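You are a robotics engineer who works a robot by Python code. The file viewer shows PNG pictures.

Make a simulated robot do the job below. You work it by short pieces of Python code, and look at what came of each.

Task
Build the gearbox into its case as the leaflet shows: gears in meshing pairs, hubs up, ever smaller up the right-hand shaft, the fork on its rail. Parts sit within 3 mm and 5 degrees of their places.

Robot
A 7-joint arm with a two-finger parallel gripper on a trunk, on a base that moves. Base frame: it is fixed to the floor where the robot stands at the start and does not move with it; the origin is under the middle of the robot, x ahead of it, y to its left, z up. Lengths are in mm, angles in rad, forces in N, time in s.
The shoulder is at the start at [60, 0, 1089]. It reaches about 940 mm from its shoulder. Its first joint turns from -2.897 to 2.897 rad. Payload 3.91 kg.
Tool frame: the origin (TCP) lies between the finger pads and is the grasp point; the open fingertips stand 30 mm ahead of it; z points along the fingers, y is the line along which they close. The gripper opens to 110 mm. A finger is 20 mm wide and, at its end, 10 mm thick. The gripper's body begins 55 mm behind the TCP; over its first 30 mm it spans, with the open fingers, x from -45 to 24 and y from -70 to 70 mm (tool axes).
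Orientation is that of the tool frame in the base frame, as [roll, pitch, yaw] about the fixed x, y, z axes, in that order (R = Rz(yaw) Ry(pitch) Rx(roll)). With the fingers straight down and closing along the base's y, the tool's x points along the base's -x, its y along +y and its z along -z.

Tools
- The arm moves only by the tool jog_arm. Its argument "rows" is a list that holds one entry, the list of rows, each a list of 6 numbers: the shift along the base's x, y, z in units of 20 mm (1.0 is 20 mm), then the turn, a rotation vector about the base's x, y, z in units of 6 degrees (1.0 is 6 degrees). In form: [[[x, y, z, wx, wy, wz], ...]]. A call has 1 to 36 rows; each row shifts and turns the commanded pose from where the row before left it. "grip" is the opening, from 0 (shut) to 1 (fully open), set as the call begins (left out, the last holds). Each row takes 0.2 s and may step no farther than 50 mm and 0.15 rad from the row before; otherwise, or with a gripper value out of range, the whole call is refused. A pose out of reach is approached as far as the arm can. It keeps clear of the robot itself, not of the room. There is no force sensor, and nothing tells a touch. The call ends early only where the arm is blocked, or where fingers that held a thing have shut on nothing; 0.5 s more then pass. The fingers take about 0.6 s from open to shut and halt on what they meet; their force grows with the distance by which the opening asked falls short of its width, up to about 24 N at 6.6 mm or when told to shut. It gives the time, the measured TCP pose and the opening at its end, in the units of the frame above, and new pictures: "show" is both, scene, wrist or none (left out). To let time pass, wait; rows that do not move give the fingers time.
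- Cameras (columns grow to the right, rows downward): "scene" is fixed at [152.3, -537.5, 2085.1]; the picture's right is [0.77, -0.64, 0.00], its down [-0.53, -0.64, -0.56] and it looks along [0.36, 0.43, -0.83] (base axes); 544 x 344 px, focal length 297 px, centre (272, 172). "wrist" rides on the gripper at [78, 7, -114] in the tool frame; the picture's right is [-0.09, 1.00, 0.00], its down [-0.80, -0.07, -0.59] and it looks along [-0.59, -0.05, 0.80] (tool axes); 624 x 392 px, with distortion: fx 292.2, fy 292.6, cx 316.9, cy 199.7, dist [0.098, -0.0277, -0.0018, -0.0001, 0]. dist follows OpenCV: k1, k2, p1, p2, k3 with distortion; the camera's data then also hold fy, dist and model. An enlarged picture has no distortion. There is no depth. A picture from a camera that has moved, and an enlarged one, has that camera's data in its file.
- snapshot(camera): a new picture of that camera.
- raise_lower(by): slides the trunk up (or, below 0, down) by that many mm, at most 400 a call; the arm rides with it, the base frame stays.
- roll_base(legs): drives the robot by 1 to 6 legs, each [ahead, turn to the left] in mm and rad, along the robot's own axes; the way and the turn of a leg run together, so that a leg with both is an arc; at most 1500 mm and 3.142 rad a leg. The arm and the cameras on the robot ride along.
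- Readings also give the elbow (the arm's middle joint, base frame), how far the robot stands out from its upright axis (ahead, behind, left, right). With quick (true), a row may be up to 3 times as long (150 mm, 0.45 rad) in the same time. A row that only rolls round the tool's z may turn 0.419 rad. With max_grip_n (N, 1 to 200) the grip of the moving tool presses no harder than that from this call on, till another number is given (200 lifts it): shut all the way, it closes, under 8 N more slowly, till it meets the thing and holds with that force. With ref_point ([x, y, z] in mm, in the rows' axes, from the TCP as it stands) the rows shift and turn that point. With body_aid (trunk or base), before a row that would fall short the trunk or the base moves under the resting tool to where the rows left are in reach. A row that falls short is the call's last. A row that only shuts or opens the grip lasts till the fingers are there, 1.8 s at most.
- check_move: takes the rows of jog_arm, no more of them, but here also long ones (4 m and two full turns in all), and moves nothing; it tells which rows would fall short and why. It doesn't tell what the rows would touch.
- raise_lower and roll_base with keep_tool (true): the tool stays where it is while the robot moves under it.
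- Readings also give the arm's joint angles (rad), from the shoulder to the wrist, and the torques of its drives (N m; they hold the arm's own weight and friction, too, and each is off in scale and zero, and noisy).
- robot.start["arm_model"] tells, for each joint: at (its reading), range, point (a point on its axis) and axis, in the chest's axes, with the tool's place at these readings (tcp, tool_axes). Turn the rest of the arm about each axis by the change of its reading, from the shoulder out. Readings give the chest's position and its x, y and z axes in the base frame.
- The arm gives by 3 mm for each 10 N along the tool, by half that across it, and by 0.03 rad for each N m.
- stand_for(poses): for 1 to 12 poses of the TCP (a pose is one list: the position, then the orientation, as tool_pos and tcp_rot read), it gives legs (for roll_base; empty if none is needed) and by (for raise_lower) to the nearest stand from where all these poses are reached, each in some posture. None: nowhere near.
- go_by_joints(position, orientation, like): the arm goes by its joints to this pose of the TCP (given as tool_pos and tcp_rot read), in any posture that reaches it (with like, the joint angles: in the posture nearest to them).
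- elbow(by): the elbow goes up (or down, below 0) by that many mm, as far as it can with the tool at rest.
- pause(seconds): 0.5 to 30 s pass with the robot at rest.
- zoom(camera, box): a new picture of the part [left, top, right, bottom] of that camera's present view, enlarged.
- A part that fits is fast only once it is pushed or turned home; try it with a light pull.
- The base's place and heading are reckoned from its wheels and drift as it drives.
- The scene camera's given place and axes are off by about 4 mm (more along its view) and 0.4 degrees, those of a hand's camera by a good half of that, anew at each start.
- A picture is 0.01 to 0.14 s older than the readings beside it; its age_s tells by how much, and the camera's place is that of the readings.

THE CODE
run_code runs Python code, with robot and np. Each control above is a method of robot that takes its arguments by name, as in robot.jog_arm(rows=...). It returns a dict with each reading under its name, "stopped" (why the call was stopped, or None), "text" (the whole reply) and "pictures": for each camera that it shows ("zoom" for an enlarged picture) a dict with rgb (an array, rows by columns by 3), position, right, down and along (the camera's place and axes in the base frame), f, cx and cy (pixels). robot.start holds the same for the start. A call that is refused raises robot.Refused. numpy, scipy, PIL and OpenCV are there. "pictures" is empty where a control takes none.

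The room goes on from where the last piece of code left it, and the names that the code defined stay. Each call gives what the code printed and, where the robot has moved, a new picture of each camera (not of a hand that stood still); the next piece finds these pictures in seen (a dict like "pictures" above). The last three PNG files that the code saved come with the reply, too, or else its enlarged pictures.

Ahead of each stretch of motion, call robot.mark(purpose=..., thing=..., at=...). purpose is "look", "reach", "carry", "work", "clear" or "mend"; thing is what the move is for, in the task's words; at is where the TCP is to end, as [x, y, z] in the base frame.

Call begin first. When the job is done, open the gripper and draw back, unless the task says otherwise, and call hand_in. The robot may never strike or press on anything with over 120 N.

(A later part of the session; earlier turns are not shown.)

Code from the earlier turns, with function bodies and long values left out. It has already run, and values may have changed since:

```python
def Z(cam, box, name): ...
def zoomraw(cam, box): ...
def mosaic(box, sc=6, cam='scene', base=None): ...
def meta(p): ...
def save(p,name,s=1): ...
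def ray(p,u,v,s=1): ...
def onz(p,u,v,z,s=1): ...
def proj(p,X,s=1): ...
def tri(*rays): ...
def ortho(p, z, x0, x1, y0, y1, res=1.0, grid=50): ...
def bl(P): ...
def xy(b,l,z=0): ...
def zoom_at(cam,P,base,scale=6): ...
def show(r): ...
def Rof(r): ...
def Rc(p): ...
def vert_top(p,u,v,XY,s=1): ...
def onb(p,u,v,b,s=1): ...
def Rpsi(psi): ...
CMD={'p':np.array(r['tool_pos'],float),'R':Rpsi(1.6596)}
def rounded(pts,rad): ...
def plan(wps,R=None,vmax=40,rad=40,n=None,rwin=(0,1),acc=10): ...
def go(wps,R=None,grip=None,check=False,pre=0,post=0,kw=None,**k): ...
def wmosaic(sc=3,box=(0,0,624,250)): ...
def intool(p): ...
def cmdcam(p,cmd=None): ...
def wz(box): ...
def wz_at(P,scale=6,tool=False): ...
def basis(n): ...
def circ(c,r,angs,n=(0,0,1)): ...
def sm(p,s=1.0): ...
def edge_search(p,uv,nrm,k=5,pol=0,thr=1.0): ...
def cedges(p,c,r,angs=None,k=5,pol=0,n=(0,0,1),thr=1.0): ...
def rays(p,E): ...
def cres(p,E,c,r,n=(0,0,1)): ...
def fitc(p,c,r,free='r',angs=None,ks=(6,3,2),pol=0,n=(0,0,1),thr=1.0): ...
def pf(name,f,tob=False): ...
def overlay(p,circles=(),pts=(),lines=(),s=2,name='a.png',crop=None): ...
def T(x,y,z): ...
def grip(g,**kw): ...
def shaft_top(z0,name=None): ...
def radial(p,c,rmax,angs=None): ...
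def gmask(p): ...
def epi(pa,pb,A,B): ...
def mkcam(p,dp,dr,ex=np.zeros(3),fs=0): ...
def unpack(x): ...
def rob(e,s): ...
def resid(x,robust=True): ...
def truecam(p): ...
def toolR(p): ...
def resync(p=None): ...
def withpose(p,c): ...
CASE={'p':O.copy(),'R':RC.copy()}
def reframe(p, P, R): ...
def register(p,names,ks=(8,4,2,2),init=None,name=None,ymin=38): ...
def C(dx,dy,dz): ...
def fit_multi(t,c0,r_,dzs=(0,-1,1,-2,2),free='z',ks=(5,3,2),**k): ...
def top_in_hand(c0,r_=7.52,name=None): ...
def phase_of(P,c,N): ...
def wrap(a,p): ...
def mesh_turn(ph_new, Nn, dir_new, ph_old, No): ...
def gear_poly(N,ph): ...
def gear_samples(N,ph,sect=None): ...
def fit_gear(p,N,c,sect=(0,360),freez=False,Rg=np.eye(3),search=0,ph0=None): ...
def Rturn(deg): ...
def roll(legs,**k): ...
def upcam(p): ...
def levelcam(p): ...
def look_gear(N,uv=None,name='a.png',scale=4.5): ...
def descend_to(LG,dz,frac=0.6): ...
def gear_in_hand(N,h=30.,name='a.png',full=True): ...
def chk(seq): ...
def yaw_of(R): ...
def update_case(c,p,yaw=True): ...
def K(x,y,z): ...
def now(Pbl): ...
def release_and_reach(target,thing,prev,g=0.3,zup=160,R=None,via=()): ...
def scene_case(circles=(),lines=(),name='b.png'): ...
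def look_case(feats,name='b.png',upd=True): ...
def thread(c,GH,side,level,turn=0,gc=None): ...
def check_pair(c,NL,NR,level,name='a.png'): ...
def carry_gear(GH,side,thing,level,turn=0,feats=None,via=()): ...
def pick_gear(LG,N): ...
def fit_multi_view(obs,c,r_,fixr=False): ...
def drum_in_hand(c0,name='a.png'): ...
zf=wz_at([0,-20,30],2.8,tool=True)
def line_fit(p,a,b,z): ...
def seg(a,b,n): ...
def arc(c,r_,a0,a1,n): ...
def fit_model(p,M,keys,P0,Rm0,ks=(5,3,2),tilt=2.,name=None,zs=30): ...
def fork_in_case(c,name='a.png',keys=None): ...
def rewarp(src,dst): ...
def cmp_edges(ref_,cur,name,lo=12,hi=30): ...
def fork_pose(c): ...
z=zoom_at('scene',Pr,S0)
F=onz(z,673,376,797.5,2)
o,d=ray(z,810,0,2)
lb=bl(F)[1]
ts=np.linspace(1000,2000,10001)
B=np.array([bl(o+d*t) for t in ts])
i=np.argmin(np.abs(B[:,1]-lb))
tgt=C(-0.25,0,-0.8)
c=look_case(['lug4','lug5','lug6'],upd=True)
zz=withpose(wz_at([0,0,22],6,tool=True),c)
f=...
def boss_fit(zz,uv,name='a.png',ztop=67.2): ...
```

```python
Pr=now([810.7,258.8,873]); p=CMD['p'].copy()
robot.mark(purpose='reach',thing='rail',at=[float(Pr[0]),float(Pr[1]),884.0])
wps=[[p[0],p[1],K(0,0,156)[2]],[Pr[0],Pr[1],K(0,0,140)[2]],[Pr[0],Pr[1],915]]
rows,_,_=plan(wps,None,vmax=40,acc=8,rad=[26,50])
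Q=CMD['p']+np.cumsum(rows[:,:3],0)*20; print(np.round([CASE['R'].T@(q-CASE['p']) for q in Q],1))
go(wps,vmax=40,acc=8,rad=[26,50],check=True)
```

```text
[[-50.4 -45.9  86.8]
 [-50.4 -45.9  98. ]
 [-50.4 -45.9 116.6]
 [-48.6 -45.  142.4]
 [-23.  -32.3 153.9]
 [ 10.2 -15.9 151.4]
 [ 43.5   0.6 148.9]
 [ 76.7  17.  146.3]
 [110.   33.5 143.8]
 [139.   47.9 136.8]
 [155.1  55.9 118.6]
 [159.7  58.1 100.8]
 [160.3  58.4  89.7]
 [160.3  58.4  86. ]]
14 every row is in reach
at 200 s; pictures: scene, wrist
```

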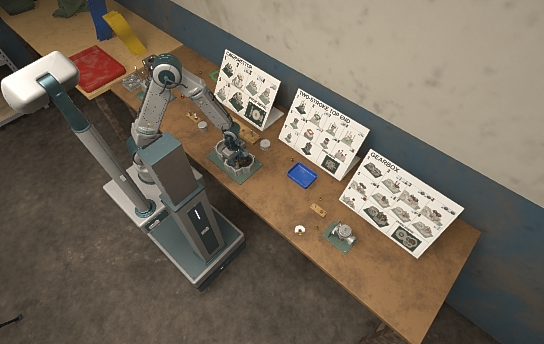

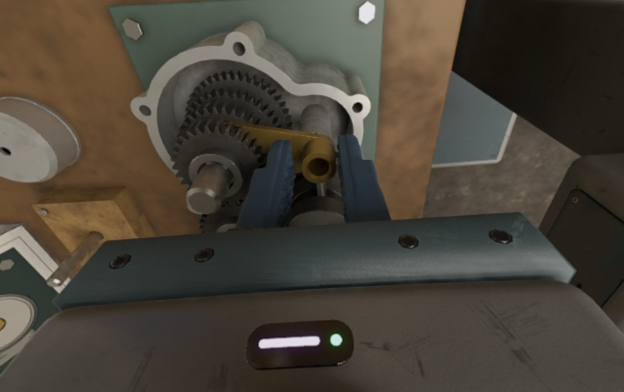

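```python
r=go(wps,vmax=40,acc=8,rad=[26,50])
if r['stopped']: resync()
zr=wz_at([0,0,65],4,tool=True); t,Rm,psi=levelcam(zr)
overlay(t,[([0,0,-43.6],5.05),([0,0,-96.5],6)],name='a.png')
```

```text
t 203.0 stop None pos [769.5 379.9 917.4] bl [814.74 269.54 917.4 ] rot [3.139, 0.004, -1.404] w 24.1
  q [1.525, 0.721, -0.386, 1.735, 0.37, 0.763, -2.11] tau [-0.36, -26.56, -2.32, -5.87, 0.17, -0.07, 0.14] base [251.1, 362.2, 1.72] chest [250.7, 362.9, 1089.1]
  rows 14 meas-cmd [0.82 2.63 2.4 ] rot err mrad [ 1.81 -0.32  2.24]
at 203 s; pictures: scene, wrist, a.png
```

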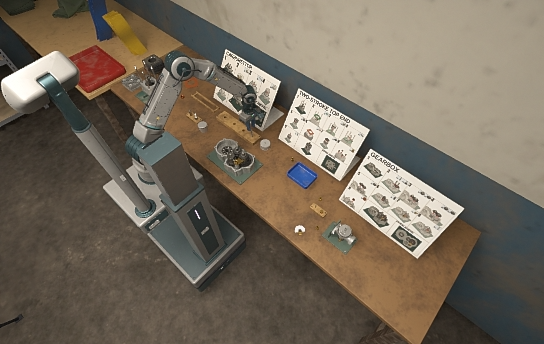

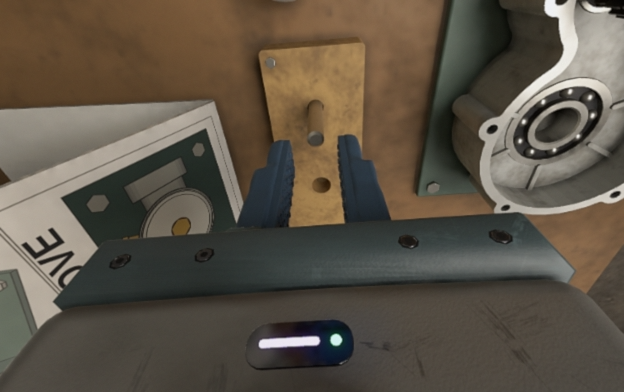

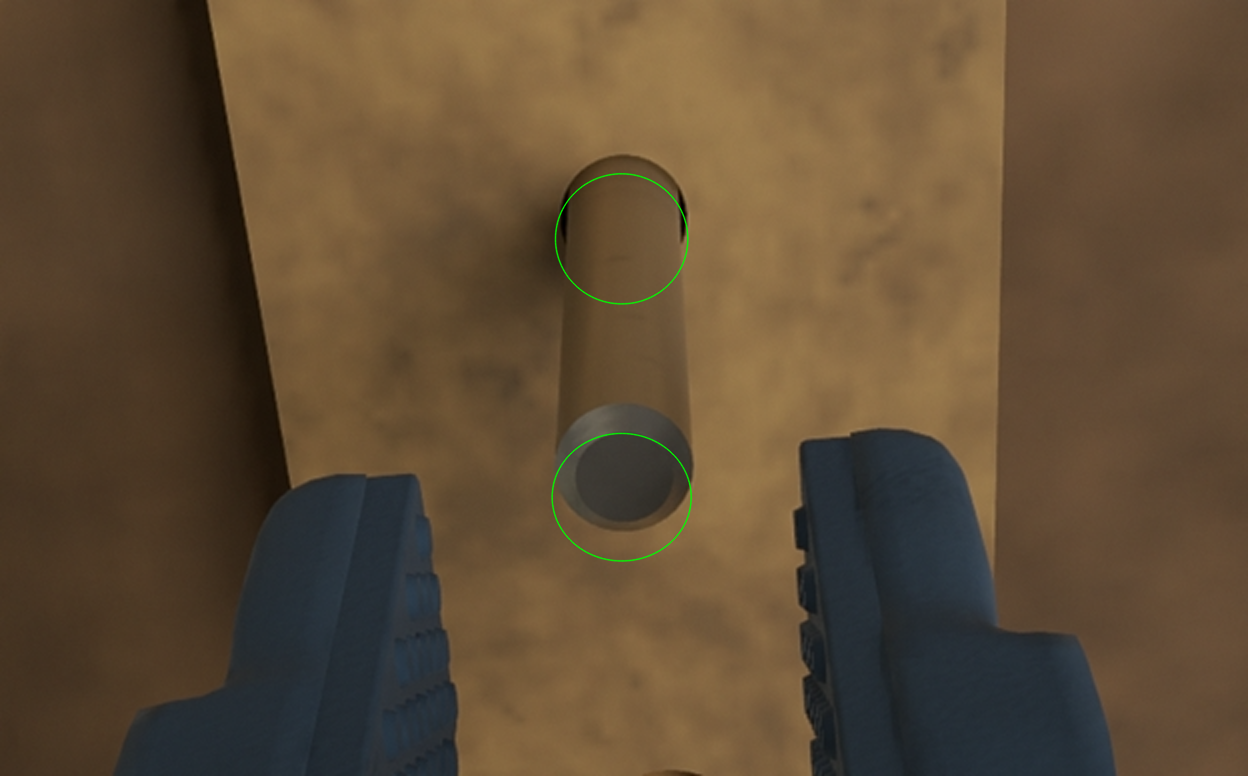

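```python
zr=wz_at([0,0,67],6,tool=True); t,Rm,psi=levelcam(zr)
t['rgb']=np.clip(t['rgb']*1.7,0,255).astype(np.uint8)
t4,_,_=levelcam(wz_at([0,0,65],4,tool=True))
res={}
for zz_ in (-43,-44,-45,-46,-47):
    c0=onz(t4,624.5,467,zz_,2); f1=fitc(t,c0,5.0,free='r',ks=(3,2,2),thr=.4); pf('chamfer circle',f1)
    c0=onz(t4,624.5,477,zz_+1.5,2); f2=fitc(t,c0,3.5,free='r',ks=(3,2,2),thr=.4); pf('   top',f2)
    c0=onz(t4,624,215,zz_-52.9,2); f3=fitc(t,c0,5.7,free='r',angs=np.arange(80,281,4.),ks=(3,2,2),thr=.4); pf('   hole',f3)
    res[zz_]=(f1,f2,f3)
overlay(t,[(f['c'],f['r']) for f in res[-45]],[f['E'] for f in res[-45]],name='a.png')
s_=scene_case([([-50.1,-45,67.2],8.9),([-50.1,-45,67.2],6.4)])
```

```text
chamfer circle [ -2.6    0.41 -43.  ] r 4.98 mad 0.007 n 89
   top [ -2.59   0.41 -41.5 ] r 3.47 mad 0.005 n 89
   hole [ -2.16   0.36 -95.9 ] r 5.70 mad 0.007 n 50
chamfer circle [ -2.13   0.37 -44.  ] r 5.01 mad 0.007 n 89
   top [ -2.12   0.37 -42.5 ] r 3.50 mad 0.005 n 89
   hole [ -1.81   0.33 -96.9 ] r 5.73 mad 0.007 n 50
chamfer circle [ -1.67   0.32 -45.  ] r 5.04 mad 0.007 n 89
   top [ -1.65   0.33 -43.5 ] r 3.52 mad 0.005 n 89
   hole [ -1.46   0.3  -97.9 ] r 5.76 mad 0.007 n 50
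chamfer circle [ -1.2    0.28 -46.  ] r 5.07 mad 0.007 n 89
   top [ -1.18   0.28 -44.5 ] r 3.54 mad 0.005 n 89
   hole [ -1.11   0.27 -98.9 ] r 5.78 mad 0.007 n 50
chamfer circle [ -0.74   0.24 -47.  ] r 5.10 mad 0.007 n 89
   top [ -0.71   0.24 -45.5 ] r 3.56 mad 0.005 n 89
   hole [ -0.76   0.23 -99.9 ] r 5.81 mad 0.007 n 50
at 203 s; pictures: a.png, b.png
```

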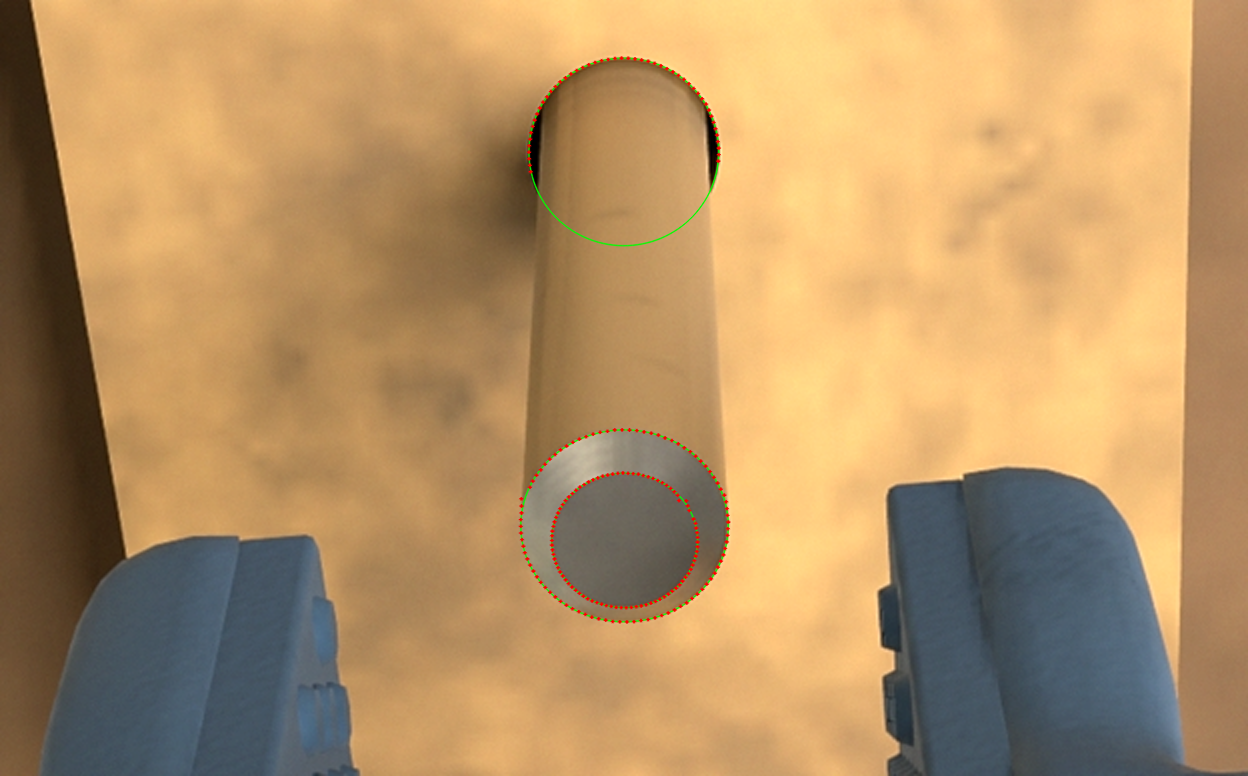

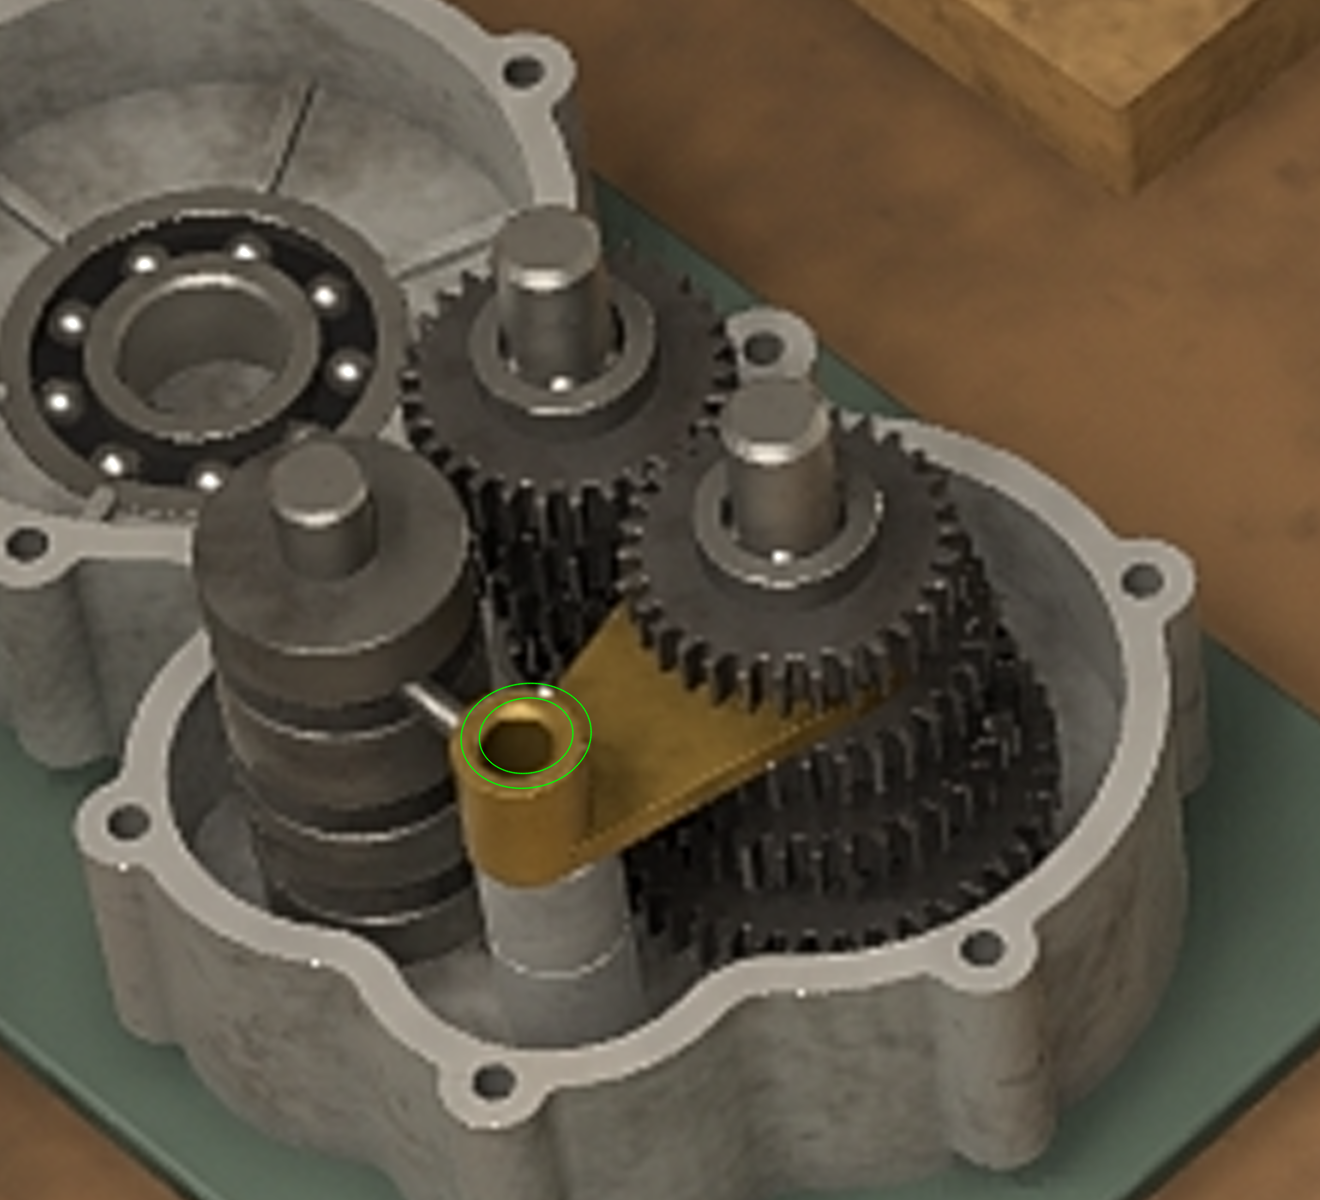

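```python
r=descend_to(dict(hub=dict(c=np.array([-1.8,0.33])),psi=psi,Rm=Rm),32)
ct=top_in_hand([0,0,12.7],5.02,name='a.png')
```

```text
t 204.1 stop None pos [769.8 373.7 883.6] bl [814.18 263.35 883.6 ] rot [3.139, 0.004, -1.404] w 24.1
  q [1.555, 0.778, -0.356, 1.737, 0.391, 0.702, -2.133] tau [-0.26, -26.99, -2.31, -5.2, 0.13, -0.05, 0.06] base [251.1, 362.2, 1.72] chest [250.8, 362.7, 1089.1]
  rows 4 meas-cmd [ 1.39 -1.7   0.6 ] rot err mrad [3.85 1.5  2.24]
top in hand [-1.31  0.06 14.77] r 5.02 mad 0.037 n 23
at 204 s; pictures: scene, wrist, a.png
```

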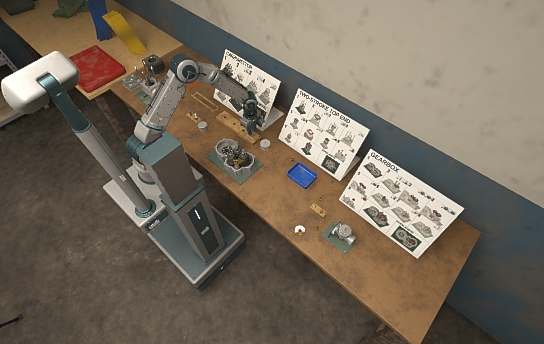

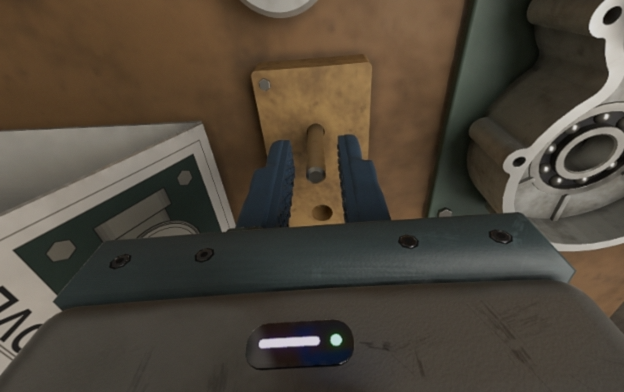

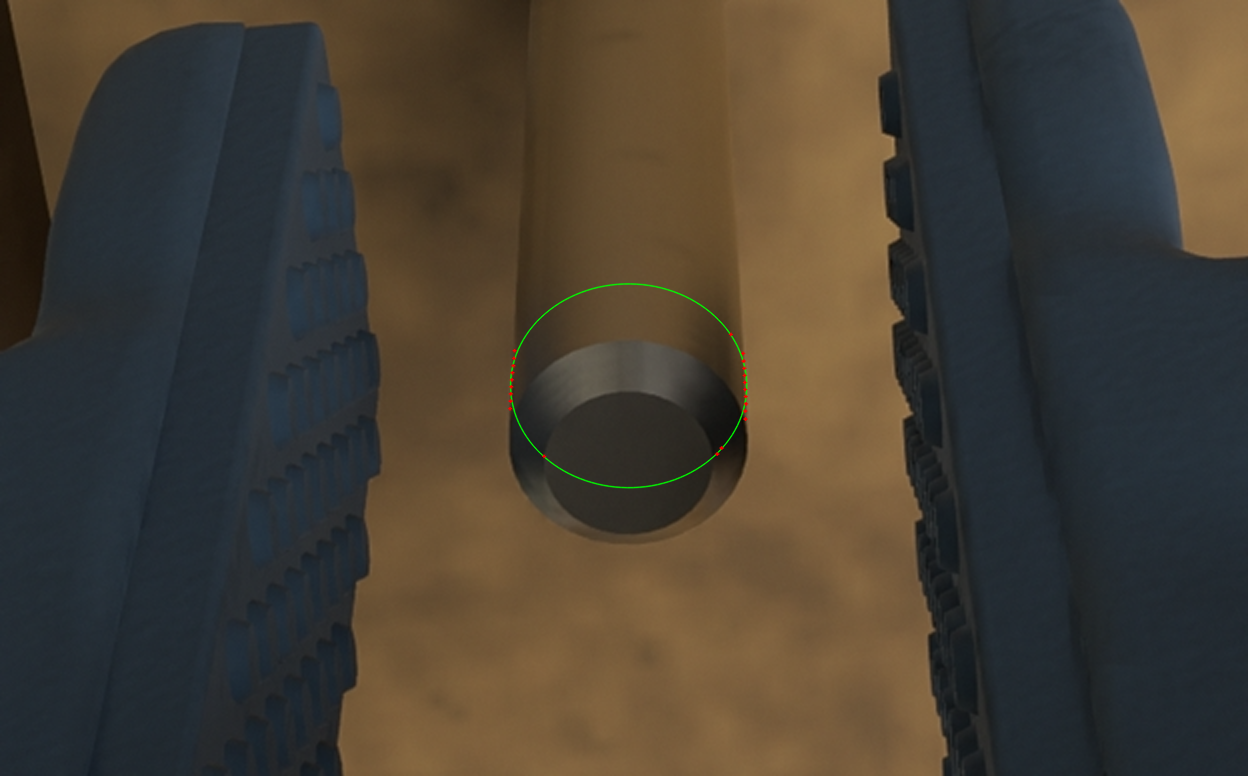

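```python
def rail_top(uv=(628.5,442),z0=12.5,name='a.png'):
    z=wz_at([0,0,12.7],6,tool=True); t=intool(z); t['rgb']=np.clip(t['rgb']*2.0,0,255).astype(np.uint8)
    f1=fitc(t,onz(t,uv[0],uv[1],z0,2),5.02,free='z',ks=(4,3,2),thr=.4); pf('chamfer circle',f1)
    f2=fitc(t,f1['c']-[0,0,1.5],3.51,free='z',ks=(3,2,2),thr=.4); pf('top',f2)
    overlay(t,[(f['c'],f['r']) for f in (f1,f2)],[f['E'] for f in (f1,f2)],name=name)
    return f1['c'],z
ct,_=rail_top()
t,Rm,psi=levelcam(wz_at([0,0,64],6,tool=True)); t['rgb']=np.clip(t['rgb']*1.7,0,255).astype(np.uint8)
for x0 in (0,1,2,3,4):
    f3=fitc(t,[x0,0,-65],5.75,free='',angs=np.arange(80,281,4.),ks=(4,3,2),thr=.4); pf('hole',f3)
overlay(t,[(f3['c'],5.75)],[f3['E']],name='b.png')
```

```text
chamfer circle [-2.29 -0.04 11.8 ] r 5.02 mad 0.010 n 89
top [-2.49 -0.05 10.58] r 3.51 mad 0.007 n 89
hole [ -0.     0.14 -65.  ] r 5.75 mad 0.126 n 29
hole [  1.18   0.34 -65.  ] r 5.75 mad 0.075 n 23
hole [  2.71  -0.04 -65.  ] r 5.75 mad 0.006 n 51
hole [  2.71  -0.04 -65.  ] r 5.75 mad 0.006 n 51
hole [  3.65   0.43 -65.  ] r 5.75 mad 0.081 n 29
at 204 s; pictures: a.png, b.png
```

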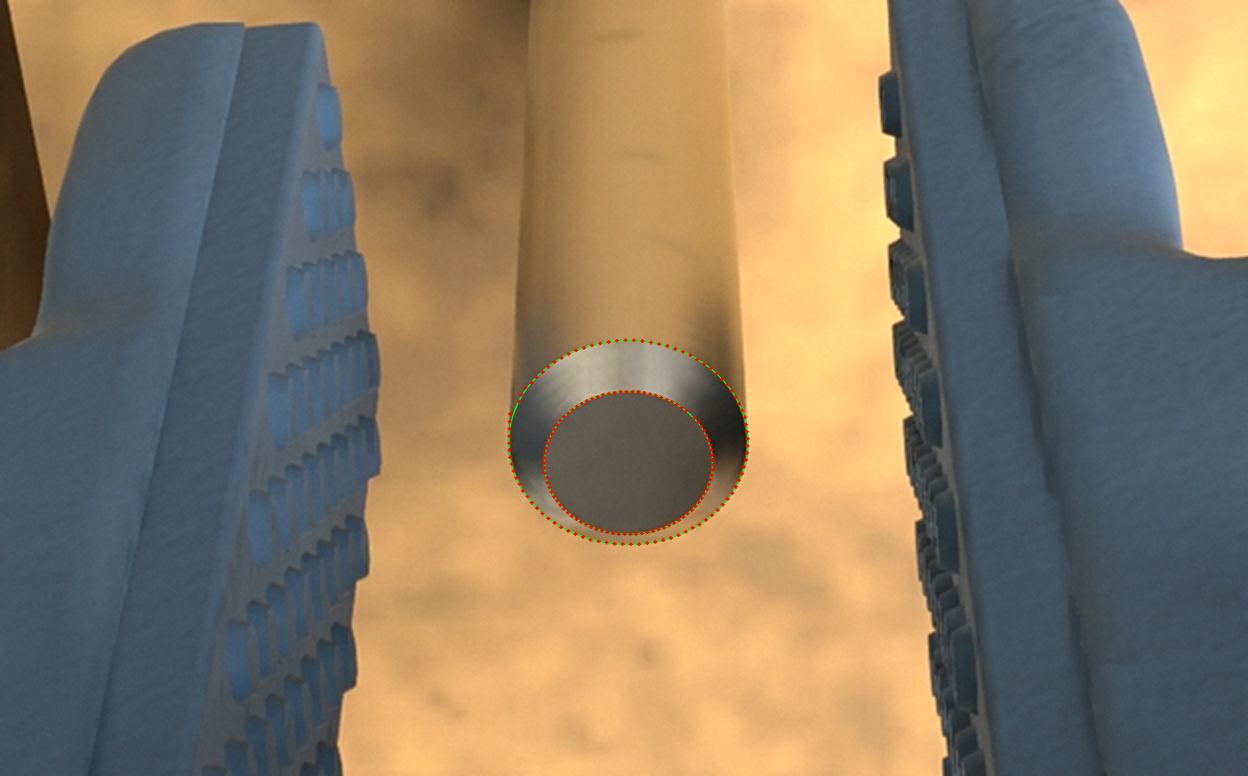

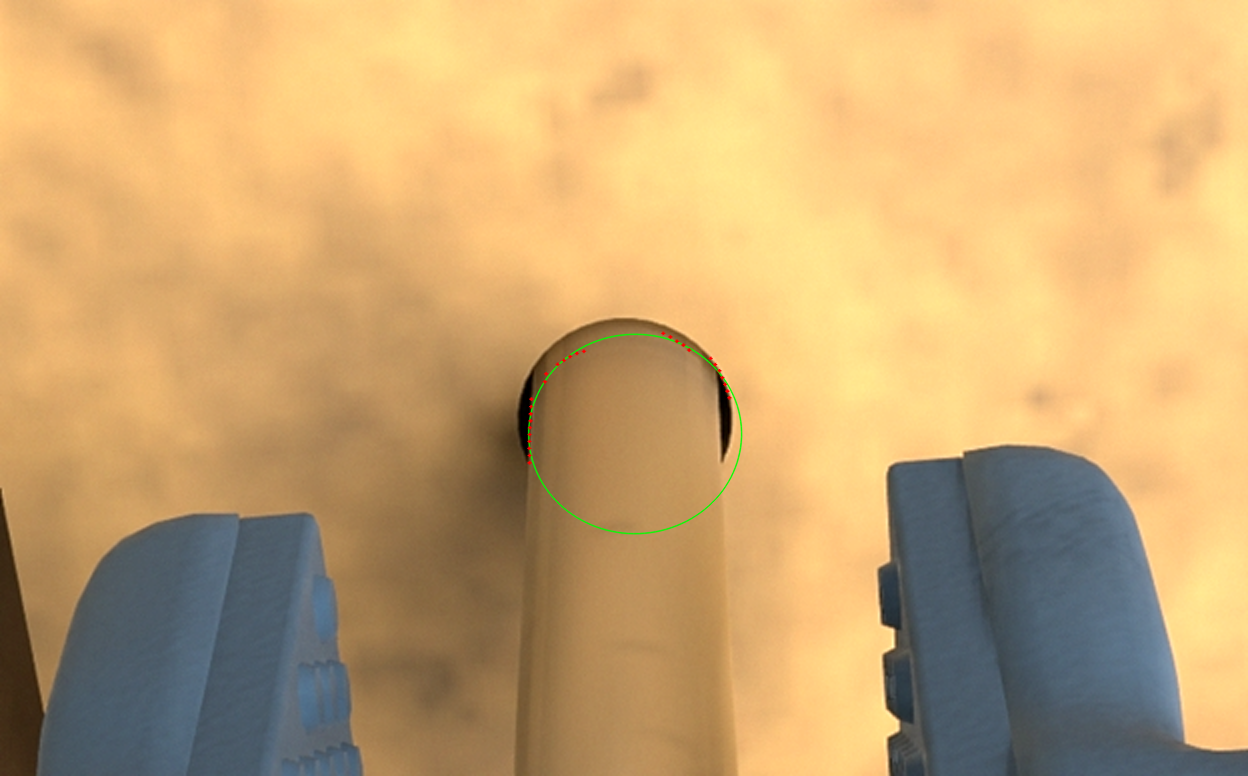

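```python
grip(0)
ct,zrail=rail_top()
```

```text
t 204.6 stop None pos [769.6 373.9 883.5] bl [814.01 263.58 883.5 ] rot [-3.14, -0.002, -1.405] w 8.7
  q [1.552, 0.775, -0.358, 1.744, 0.391, 0.691, -2.131] tau [-0.62, -26.77, -2.33, -5.95, 0.12, 0.08, 0.1] base [251.1, 362.2, 1.72] chest [250.7, 362.7, 1089.1]
  meas-cmd [ 1.19 -1.5   0.5 ] rot err mrad [-1.38 -3.62  1.24]
chamfer circle [-2.14 -0.28 11.37] r 5.02 mad 0.023 n 82
top [-2.46 -0.29 10.37] r 3.51 mad 0.009 n 90
at 205 s; pictures: scene, wrist, a.png
```

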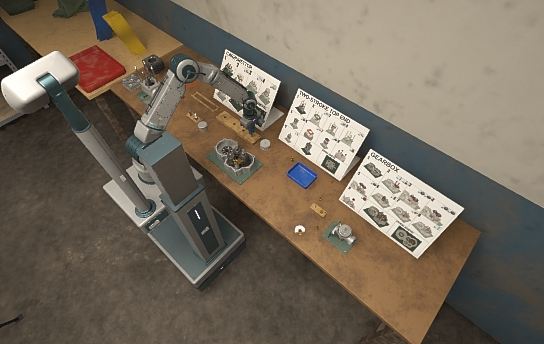

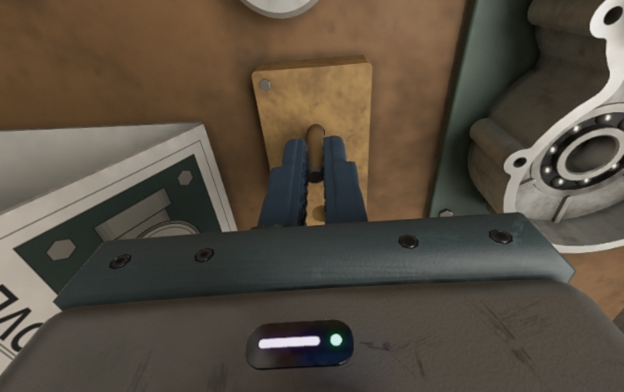

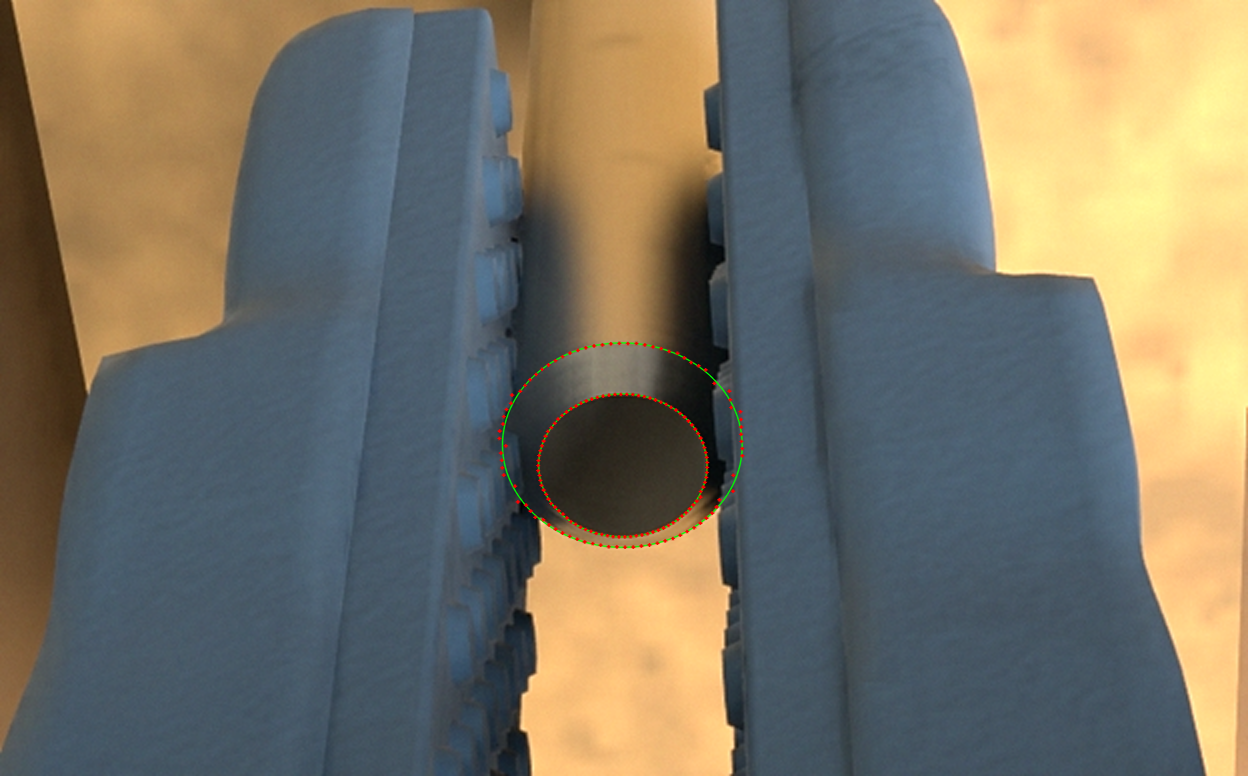

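```python
p=CMD['p'].copy()
robot.mark(purpose='carry',thing='rail',at=[float(v) for v in K(-50.4,-47.35,105)])
wps=[[p[0],p[1],K(0,0,186)[2]],K(-52.4,-47.35,192),K(-52.4,-47.35,160)]
rows,_,_=plan(wps,None,vmax=36,acc=7,rad=[90,22])
Q=CMD['p']+np.cumsum(rows[:,:3],0)*20; print(np.round([CASE['R'].T@(q-CASE['p']) for q in Q],1))
r=go(wps,grip=0,vmax=36,acc=7,rad=[90,22])
if r['stopped']: resync()
c=look_case(['lug4','lug5','lug6'],upd=True)
ct,_=rail_top()
zb=wz_at([-2.3,0,80],6,tool=True); save(np.clip(zb['rgb']*1.6,0,255).astype(np.uint8),'c.png',2)
```

```text
[[159.8  56.6  57.2]
 [159.8  56.6  66.8]
 [159.8  56.6  82.9]
 [159.6  56.5 105.4]
 [155.2  54.4 133.8]
 [140.9  47.4 162.5]
 [116.5  35.4 180.7]
 [ 87.6  21.3 187.8]
 [ 58.    6.7 188.9]
 [ 28.3  -7.8 189.7]
 [ -1.4 -22.3 190.6]
 [-27.3 -35.1 191.3]
 [-46.7 -44.5 187.1]
 [-52.3 -47.3 172.8]
 [-52.4 -47.4 163.2]
 [-52.4 -47.4 160. ]]
t 208.2 stop None pos [574.8 240.8 989.5] bl [602.64 158.78 989.5 ] rot [-3.14, -0.002, -1.405] w 8.7
  q [1.747, 0.288, -0.532, 2.225, 0.232, 0.675, -2.457] tau [-0.31, -15.05, -0.9, -5.9, 0.2, -0.08, 0.04] base [251.1, 362.2, 1.72] chest [250.5, 362.8, 1089.1]
  rows 16 meas-cmd [ 1.07 -0.66  0.49] rot err mrad [-1.38 -3.62  1.24]
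reg [-0.86  1.25 -2.04 -0.13  0.44  1.15] {'lug4': (72, 0.13), 'lug5': (72, 0.06), 'lug6': (72, 0.04)}
  TCP in case [-52.79 -47.58 159.31] tilt/yaw mrad [  -4.08   -0.69 1589.33]
case now [654.08 207.58 829.7 ] 0.14703000341235567
chamfer circle [-2.23 -0.29 11.52] r 5.02 mad 0.023 n 73
top [-2.46 -0.27 10.37] r 3.51 mad 0.010 n 88
at 208 s; pictures: scene, wrist, b.png, a.png, c.png
```

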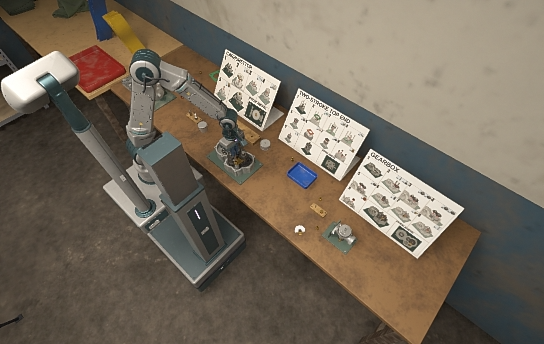

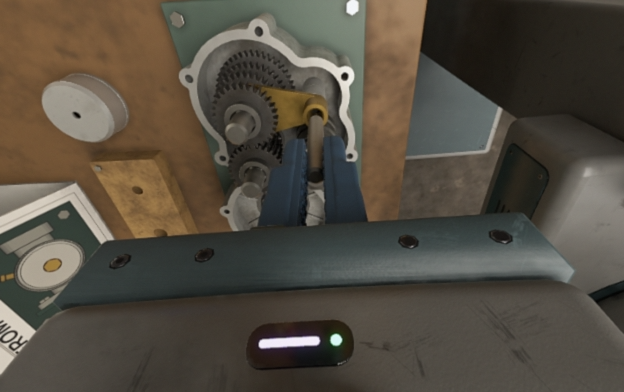

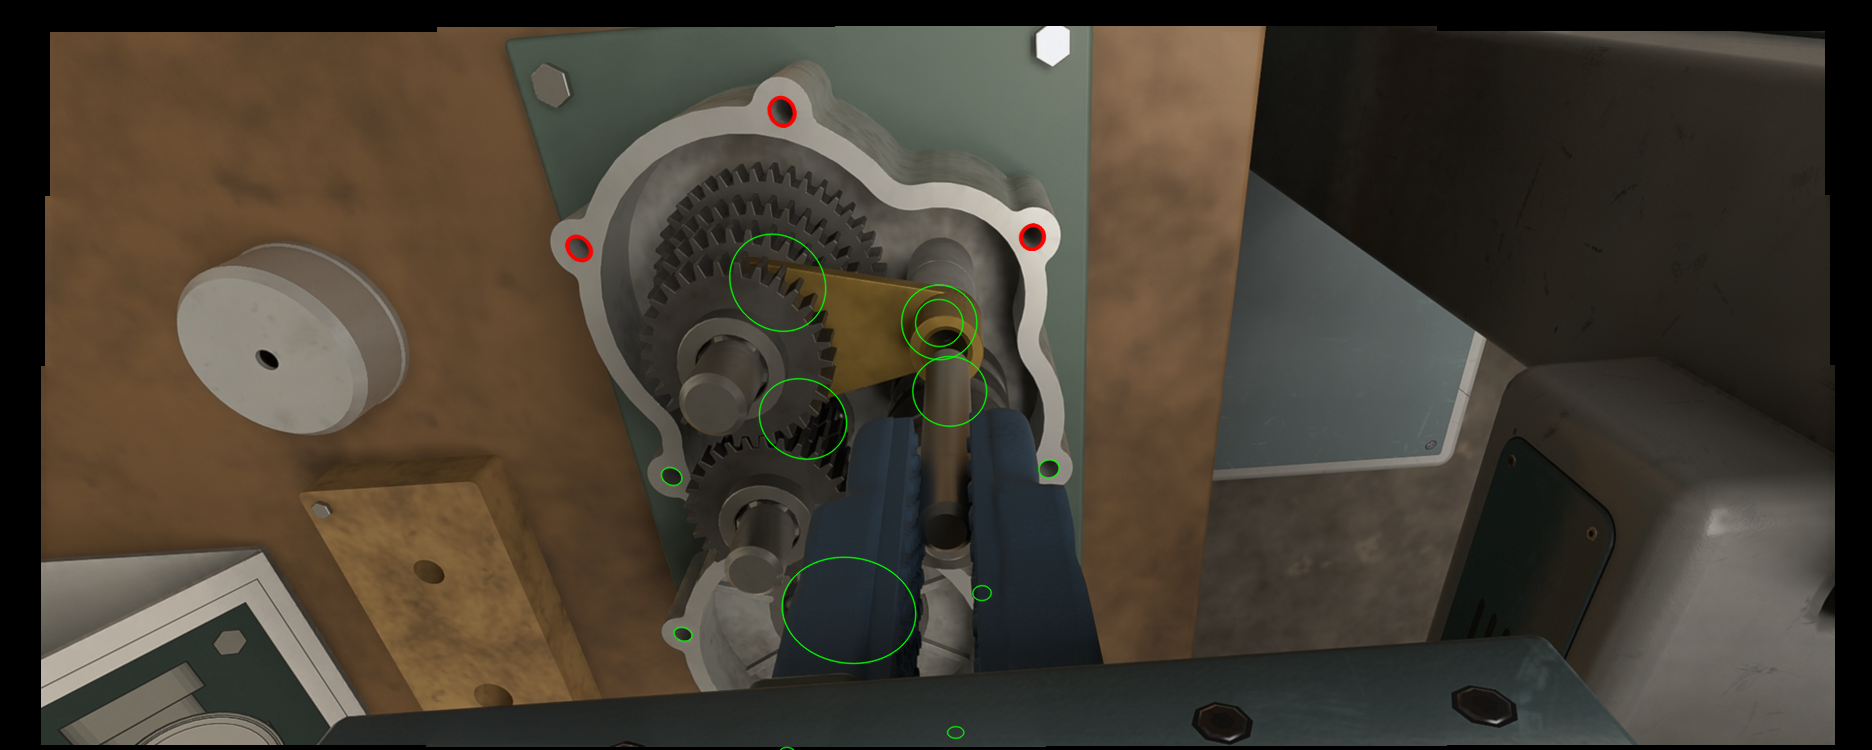

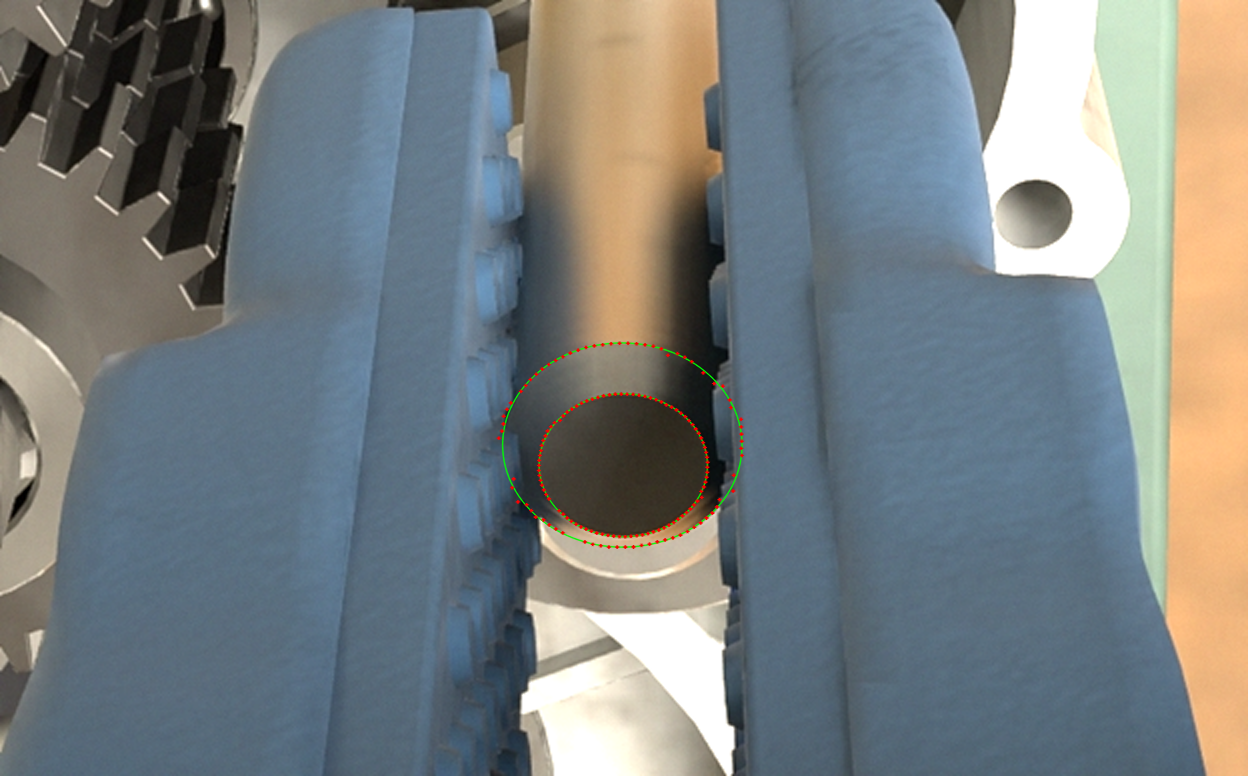

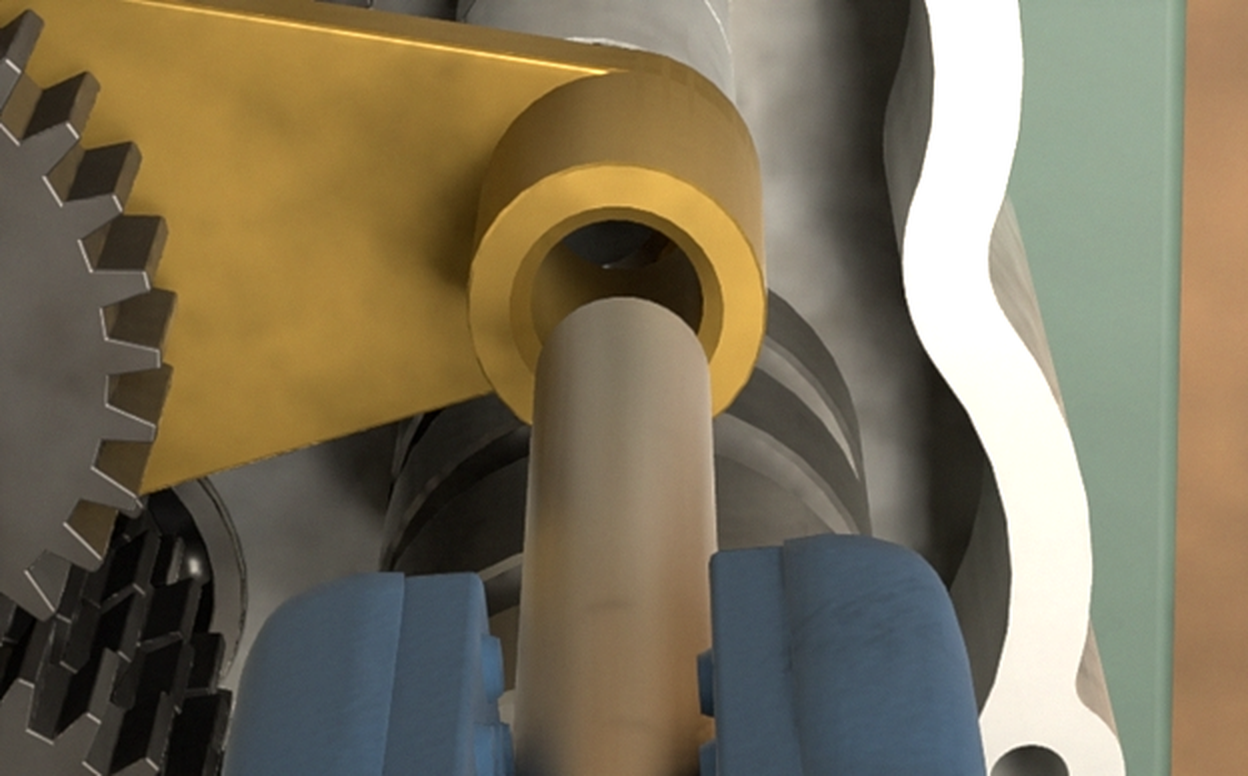

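```python
c=look_case(['lug2','lug3','lug4','lug5','lug6','lug7'],upd=True,name=None)
zc=withpose(zb,c); g=dict(zc); g['rgb']=np.clip(zc['rgb']*1.6,0,255).astype(np.uint8)
A=np.arange(150,391,4.)
f1=fitc(g,onz(g,616,305,67.2,2),6.45,free='r',angs=A,ks=(3,2,2),thr=.4); pf('boss chamfer',f1)
f2=fitc(g,f1['c'],8.9,free='r',angs=A,ks=(3,2,2),thr=.4); pf('boss outer',f2)
t=intool(zb); t['rgb']=g['rgb']
for zt in (76,77,78,79,80):
    fr=fitc(t,onz(t,623,384,zt,2),5.02,free='',angs=np.arange(-80,81,4.),ks=(3,2,2),thr=.4); print(zt,fr['c'],fr['mad'],fr['n'],'in case',c['P']+c['R']@fr['c'])
print('top in case',c['P']+c['R']@np.array([-2.35,-.28,10.4]))
overlay(g,[(f['c'],f['r']) for f in (f1,f2)],[f['E'] for f in (f1,f2,fr)],name='a.png')
Pb=c['P']+c['R']@np.array([-2.35,-.28,78.9])
s_=scene_case([(f1['c'],8.9),(Pb,5.0)])
```

```text
reg [-0.44  1.87 -1.29 -1.71  0.54  1.31] {'lug2': (72, 0.07), 'lug3': (72, 0.06), 'lug4': (72, 0.11), 'lug5': (72, 0.06), 'lug6': (72, 0.06), 'lug7': (72, 0.13)}
  TCP in case [-52.78 -47.38 159.25] tilt/yaw mrad [  -5.23    0.65 1589.49]
case now [654.07 207.37 829.76] 0.14703000341235567
boss chamfer [-52.08 -45.07  67.2 ] r 6.43 mad 0.008 n 61
boss outer [-52.13 -45.05  67.2 ] r 8.82 mad 0.035 n 46
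76 [-0.76  0.11 76.  ] 0.03288917321616669 41 in case [-52.69 -46.9   83.25]
77 [-1.13  0.08 77.  ] 0.028275885537638157 40 in case [-52.65 -46.53  82.25]
78 [-1.5   0.04 78.  ] 0.022209970092837317 40 in case [-52.62 -46.17  81.25]
79 [-1.87 -0.01 79.  ] 0.016997279082139993 40 in case [-52.58 -45.8   80.25]
80 [-2.24 -0.05 80.  ] 0.010283851884637318 40 in case [-52.54 -45.44  79.24]
top in case [-52.51 -45.06 148.84]
at 208 s; pictures: a.png, b.png
```

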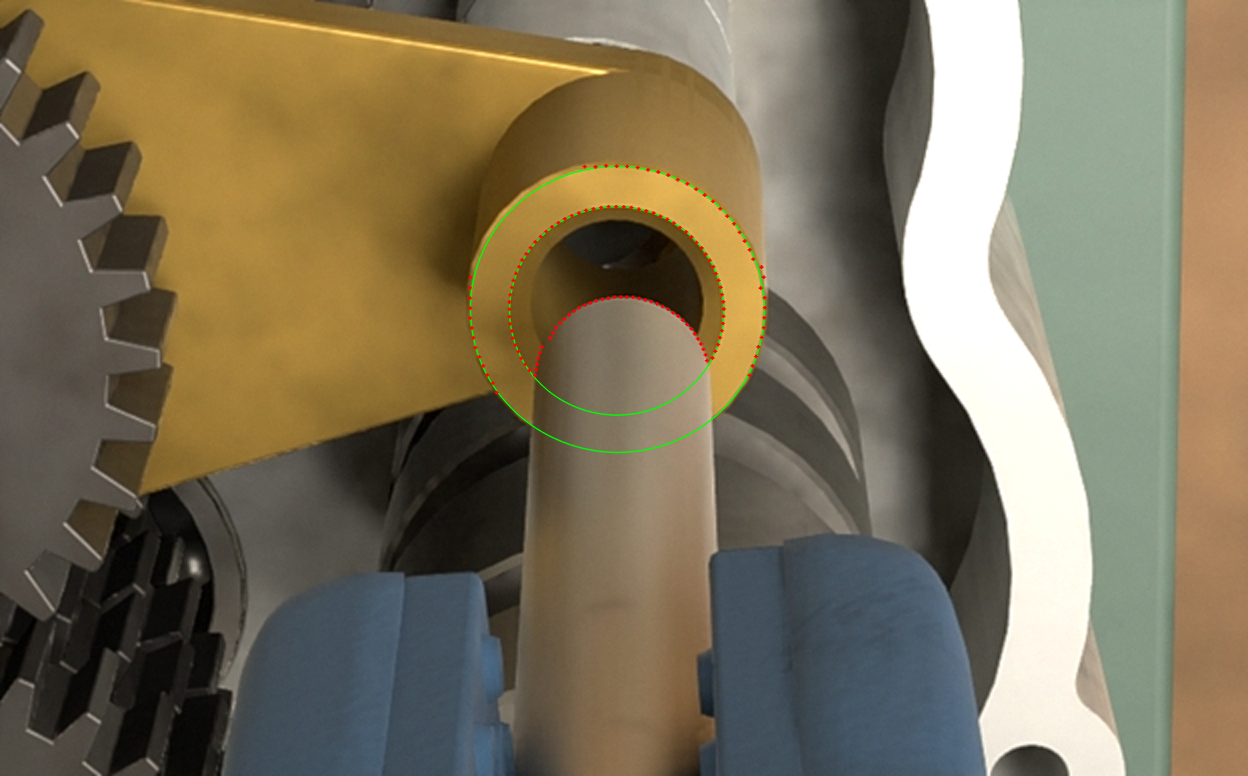

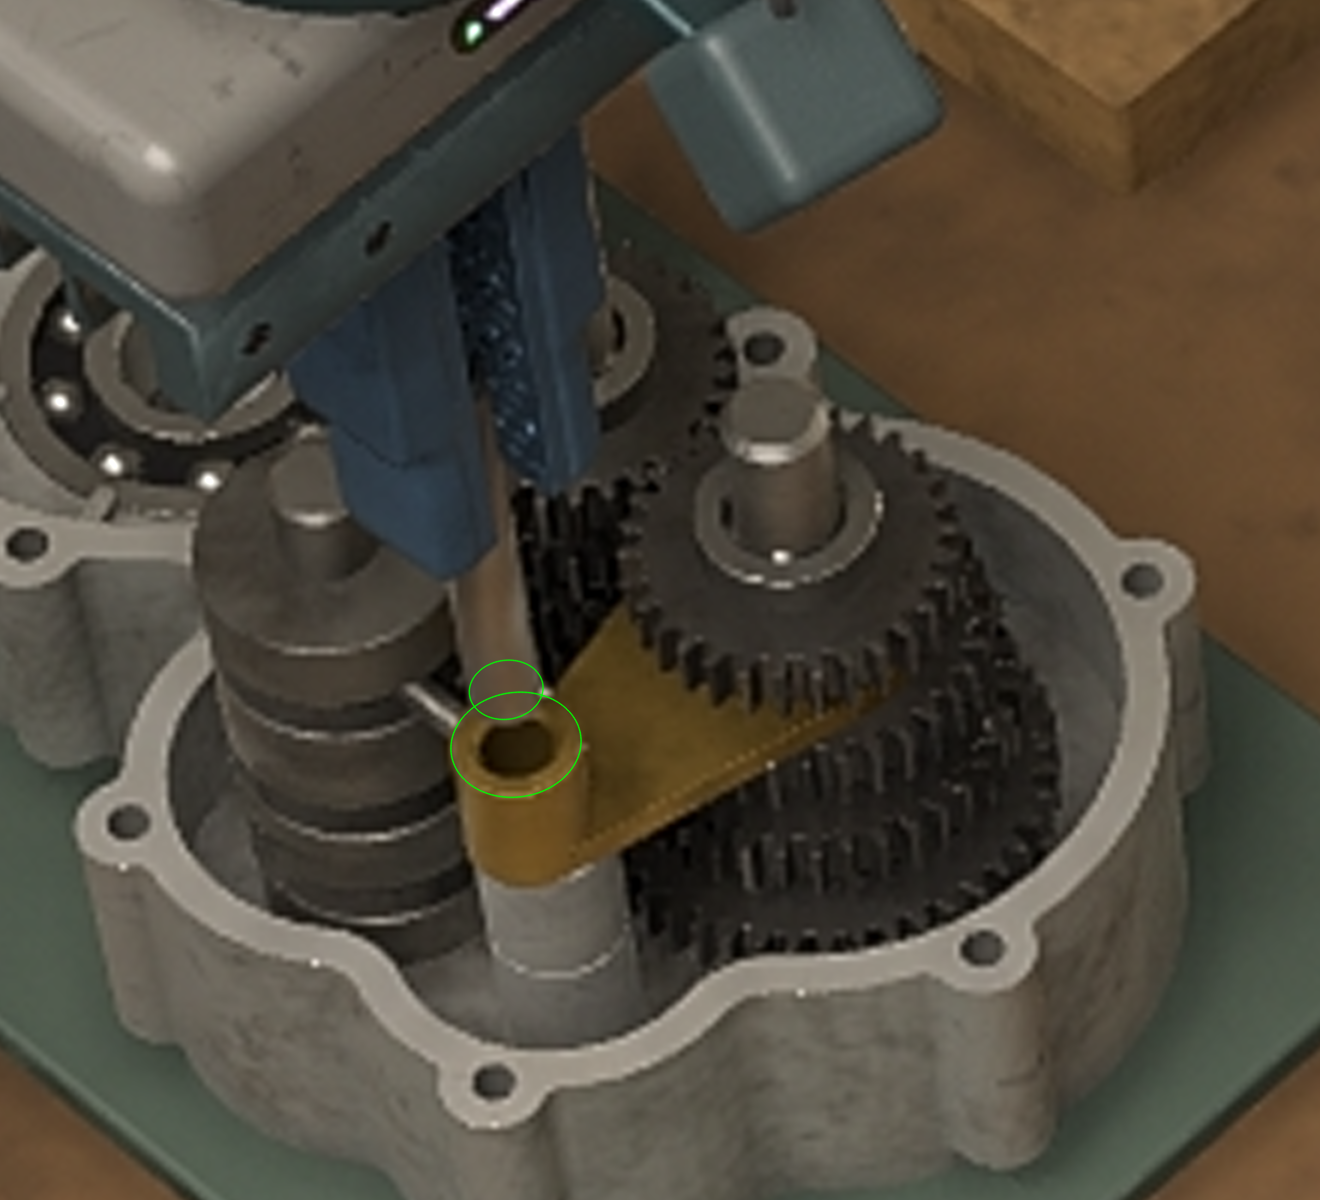

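```python
r=go([C(0.6,.25,-7),C(0.8,.25,-17),C(2.4,.25,-27)],grip=0,vmax=6,acc=3,rad=4)
if r['stopped']: resync()
c=look_case(['lug3','lug4','lug5','lug6'],upd=False)
ct,_=rail_top(name=None)
print('rail end',c['P']+c['R']@np.array([-2.35,-.07,82.0]))
zb=wz_at([-2.3,0,66],6,tool=True); zc=withpose(zb,c); g=dict(zc); g['rgb']=np.clip(zc['rgb']*1.6,0,255).astype(np.uint8)
f1=fitc(g,np.r_[(c['P']+c['R']@np.array([-2.35,-.1,65.0]))[:2],67.2],6.45,free='r',angs=np.arange(170,371,4.),ks=(4,3,2),thr=.4); pf('boss chamfer',f1)
overlay(g,[(f1['c'],f1['r'])],[f1['E']],name='a.png')
```

```text
t 209.9 stop None pos [576.9 242.1 963.6] bl [604.9  159.77 963.6 ] rot [-3.14, 0.0, -1.407] w 8.7
  q [1.778, 0.351, -0.497, 2.239, 0.29, 0.609, -2.503] tau [-0.93, -16.68, -1.07, -5.94, 0.09, 0.12, 0.14] base [251.1, 362.2, 1.72] chest [250.7, 362.7, 1089.1]
  rows 7 meas-cmd [0.83 0.04 1.59] rot err mrad [ 0.59 -3.29 -0.76]
reg [-0.83  1.28  0.82 -1.13  0.67 -0.04] {'lug3': (72, 0.06), 'lug4': (72, 0.1), 'lug5': (72, 0.04), 'lug6': (72, 0.06)}
  TCP in case [-49.76 -46.91 132.91] tilt/yaw mrad [  -4.68    0.58 1588.41]
chamfer circle [-2.15 -0.26 11.37] r 5.02 mad 0.017 n 75
top [-2.51 -0.26 10.46] r 3.51 mad 0.008 n 89
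rail end [-49.52 -44.83  50.9 ]
boss chamfer [-49.55 -44.32  67.2 ] r 6.43 mad 0.008 n 51
at 210 s; pictures: scene, wrist, b.png, a.png
```

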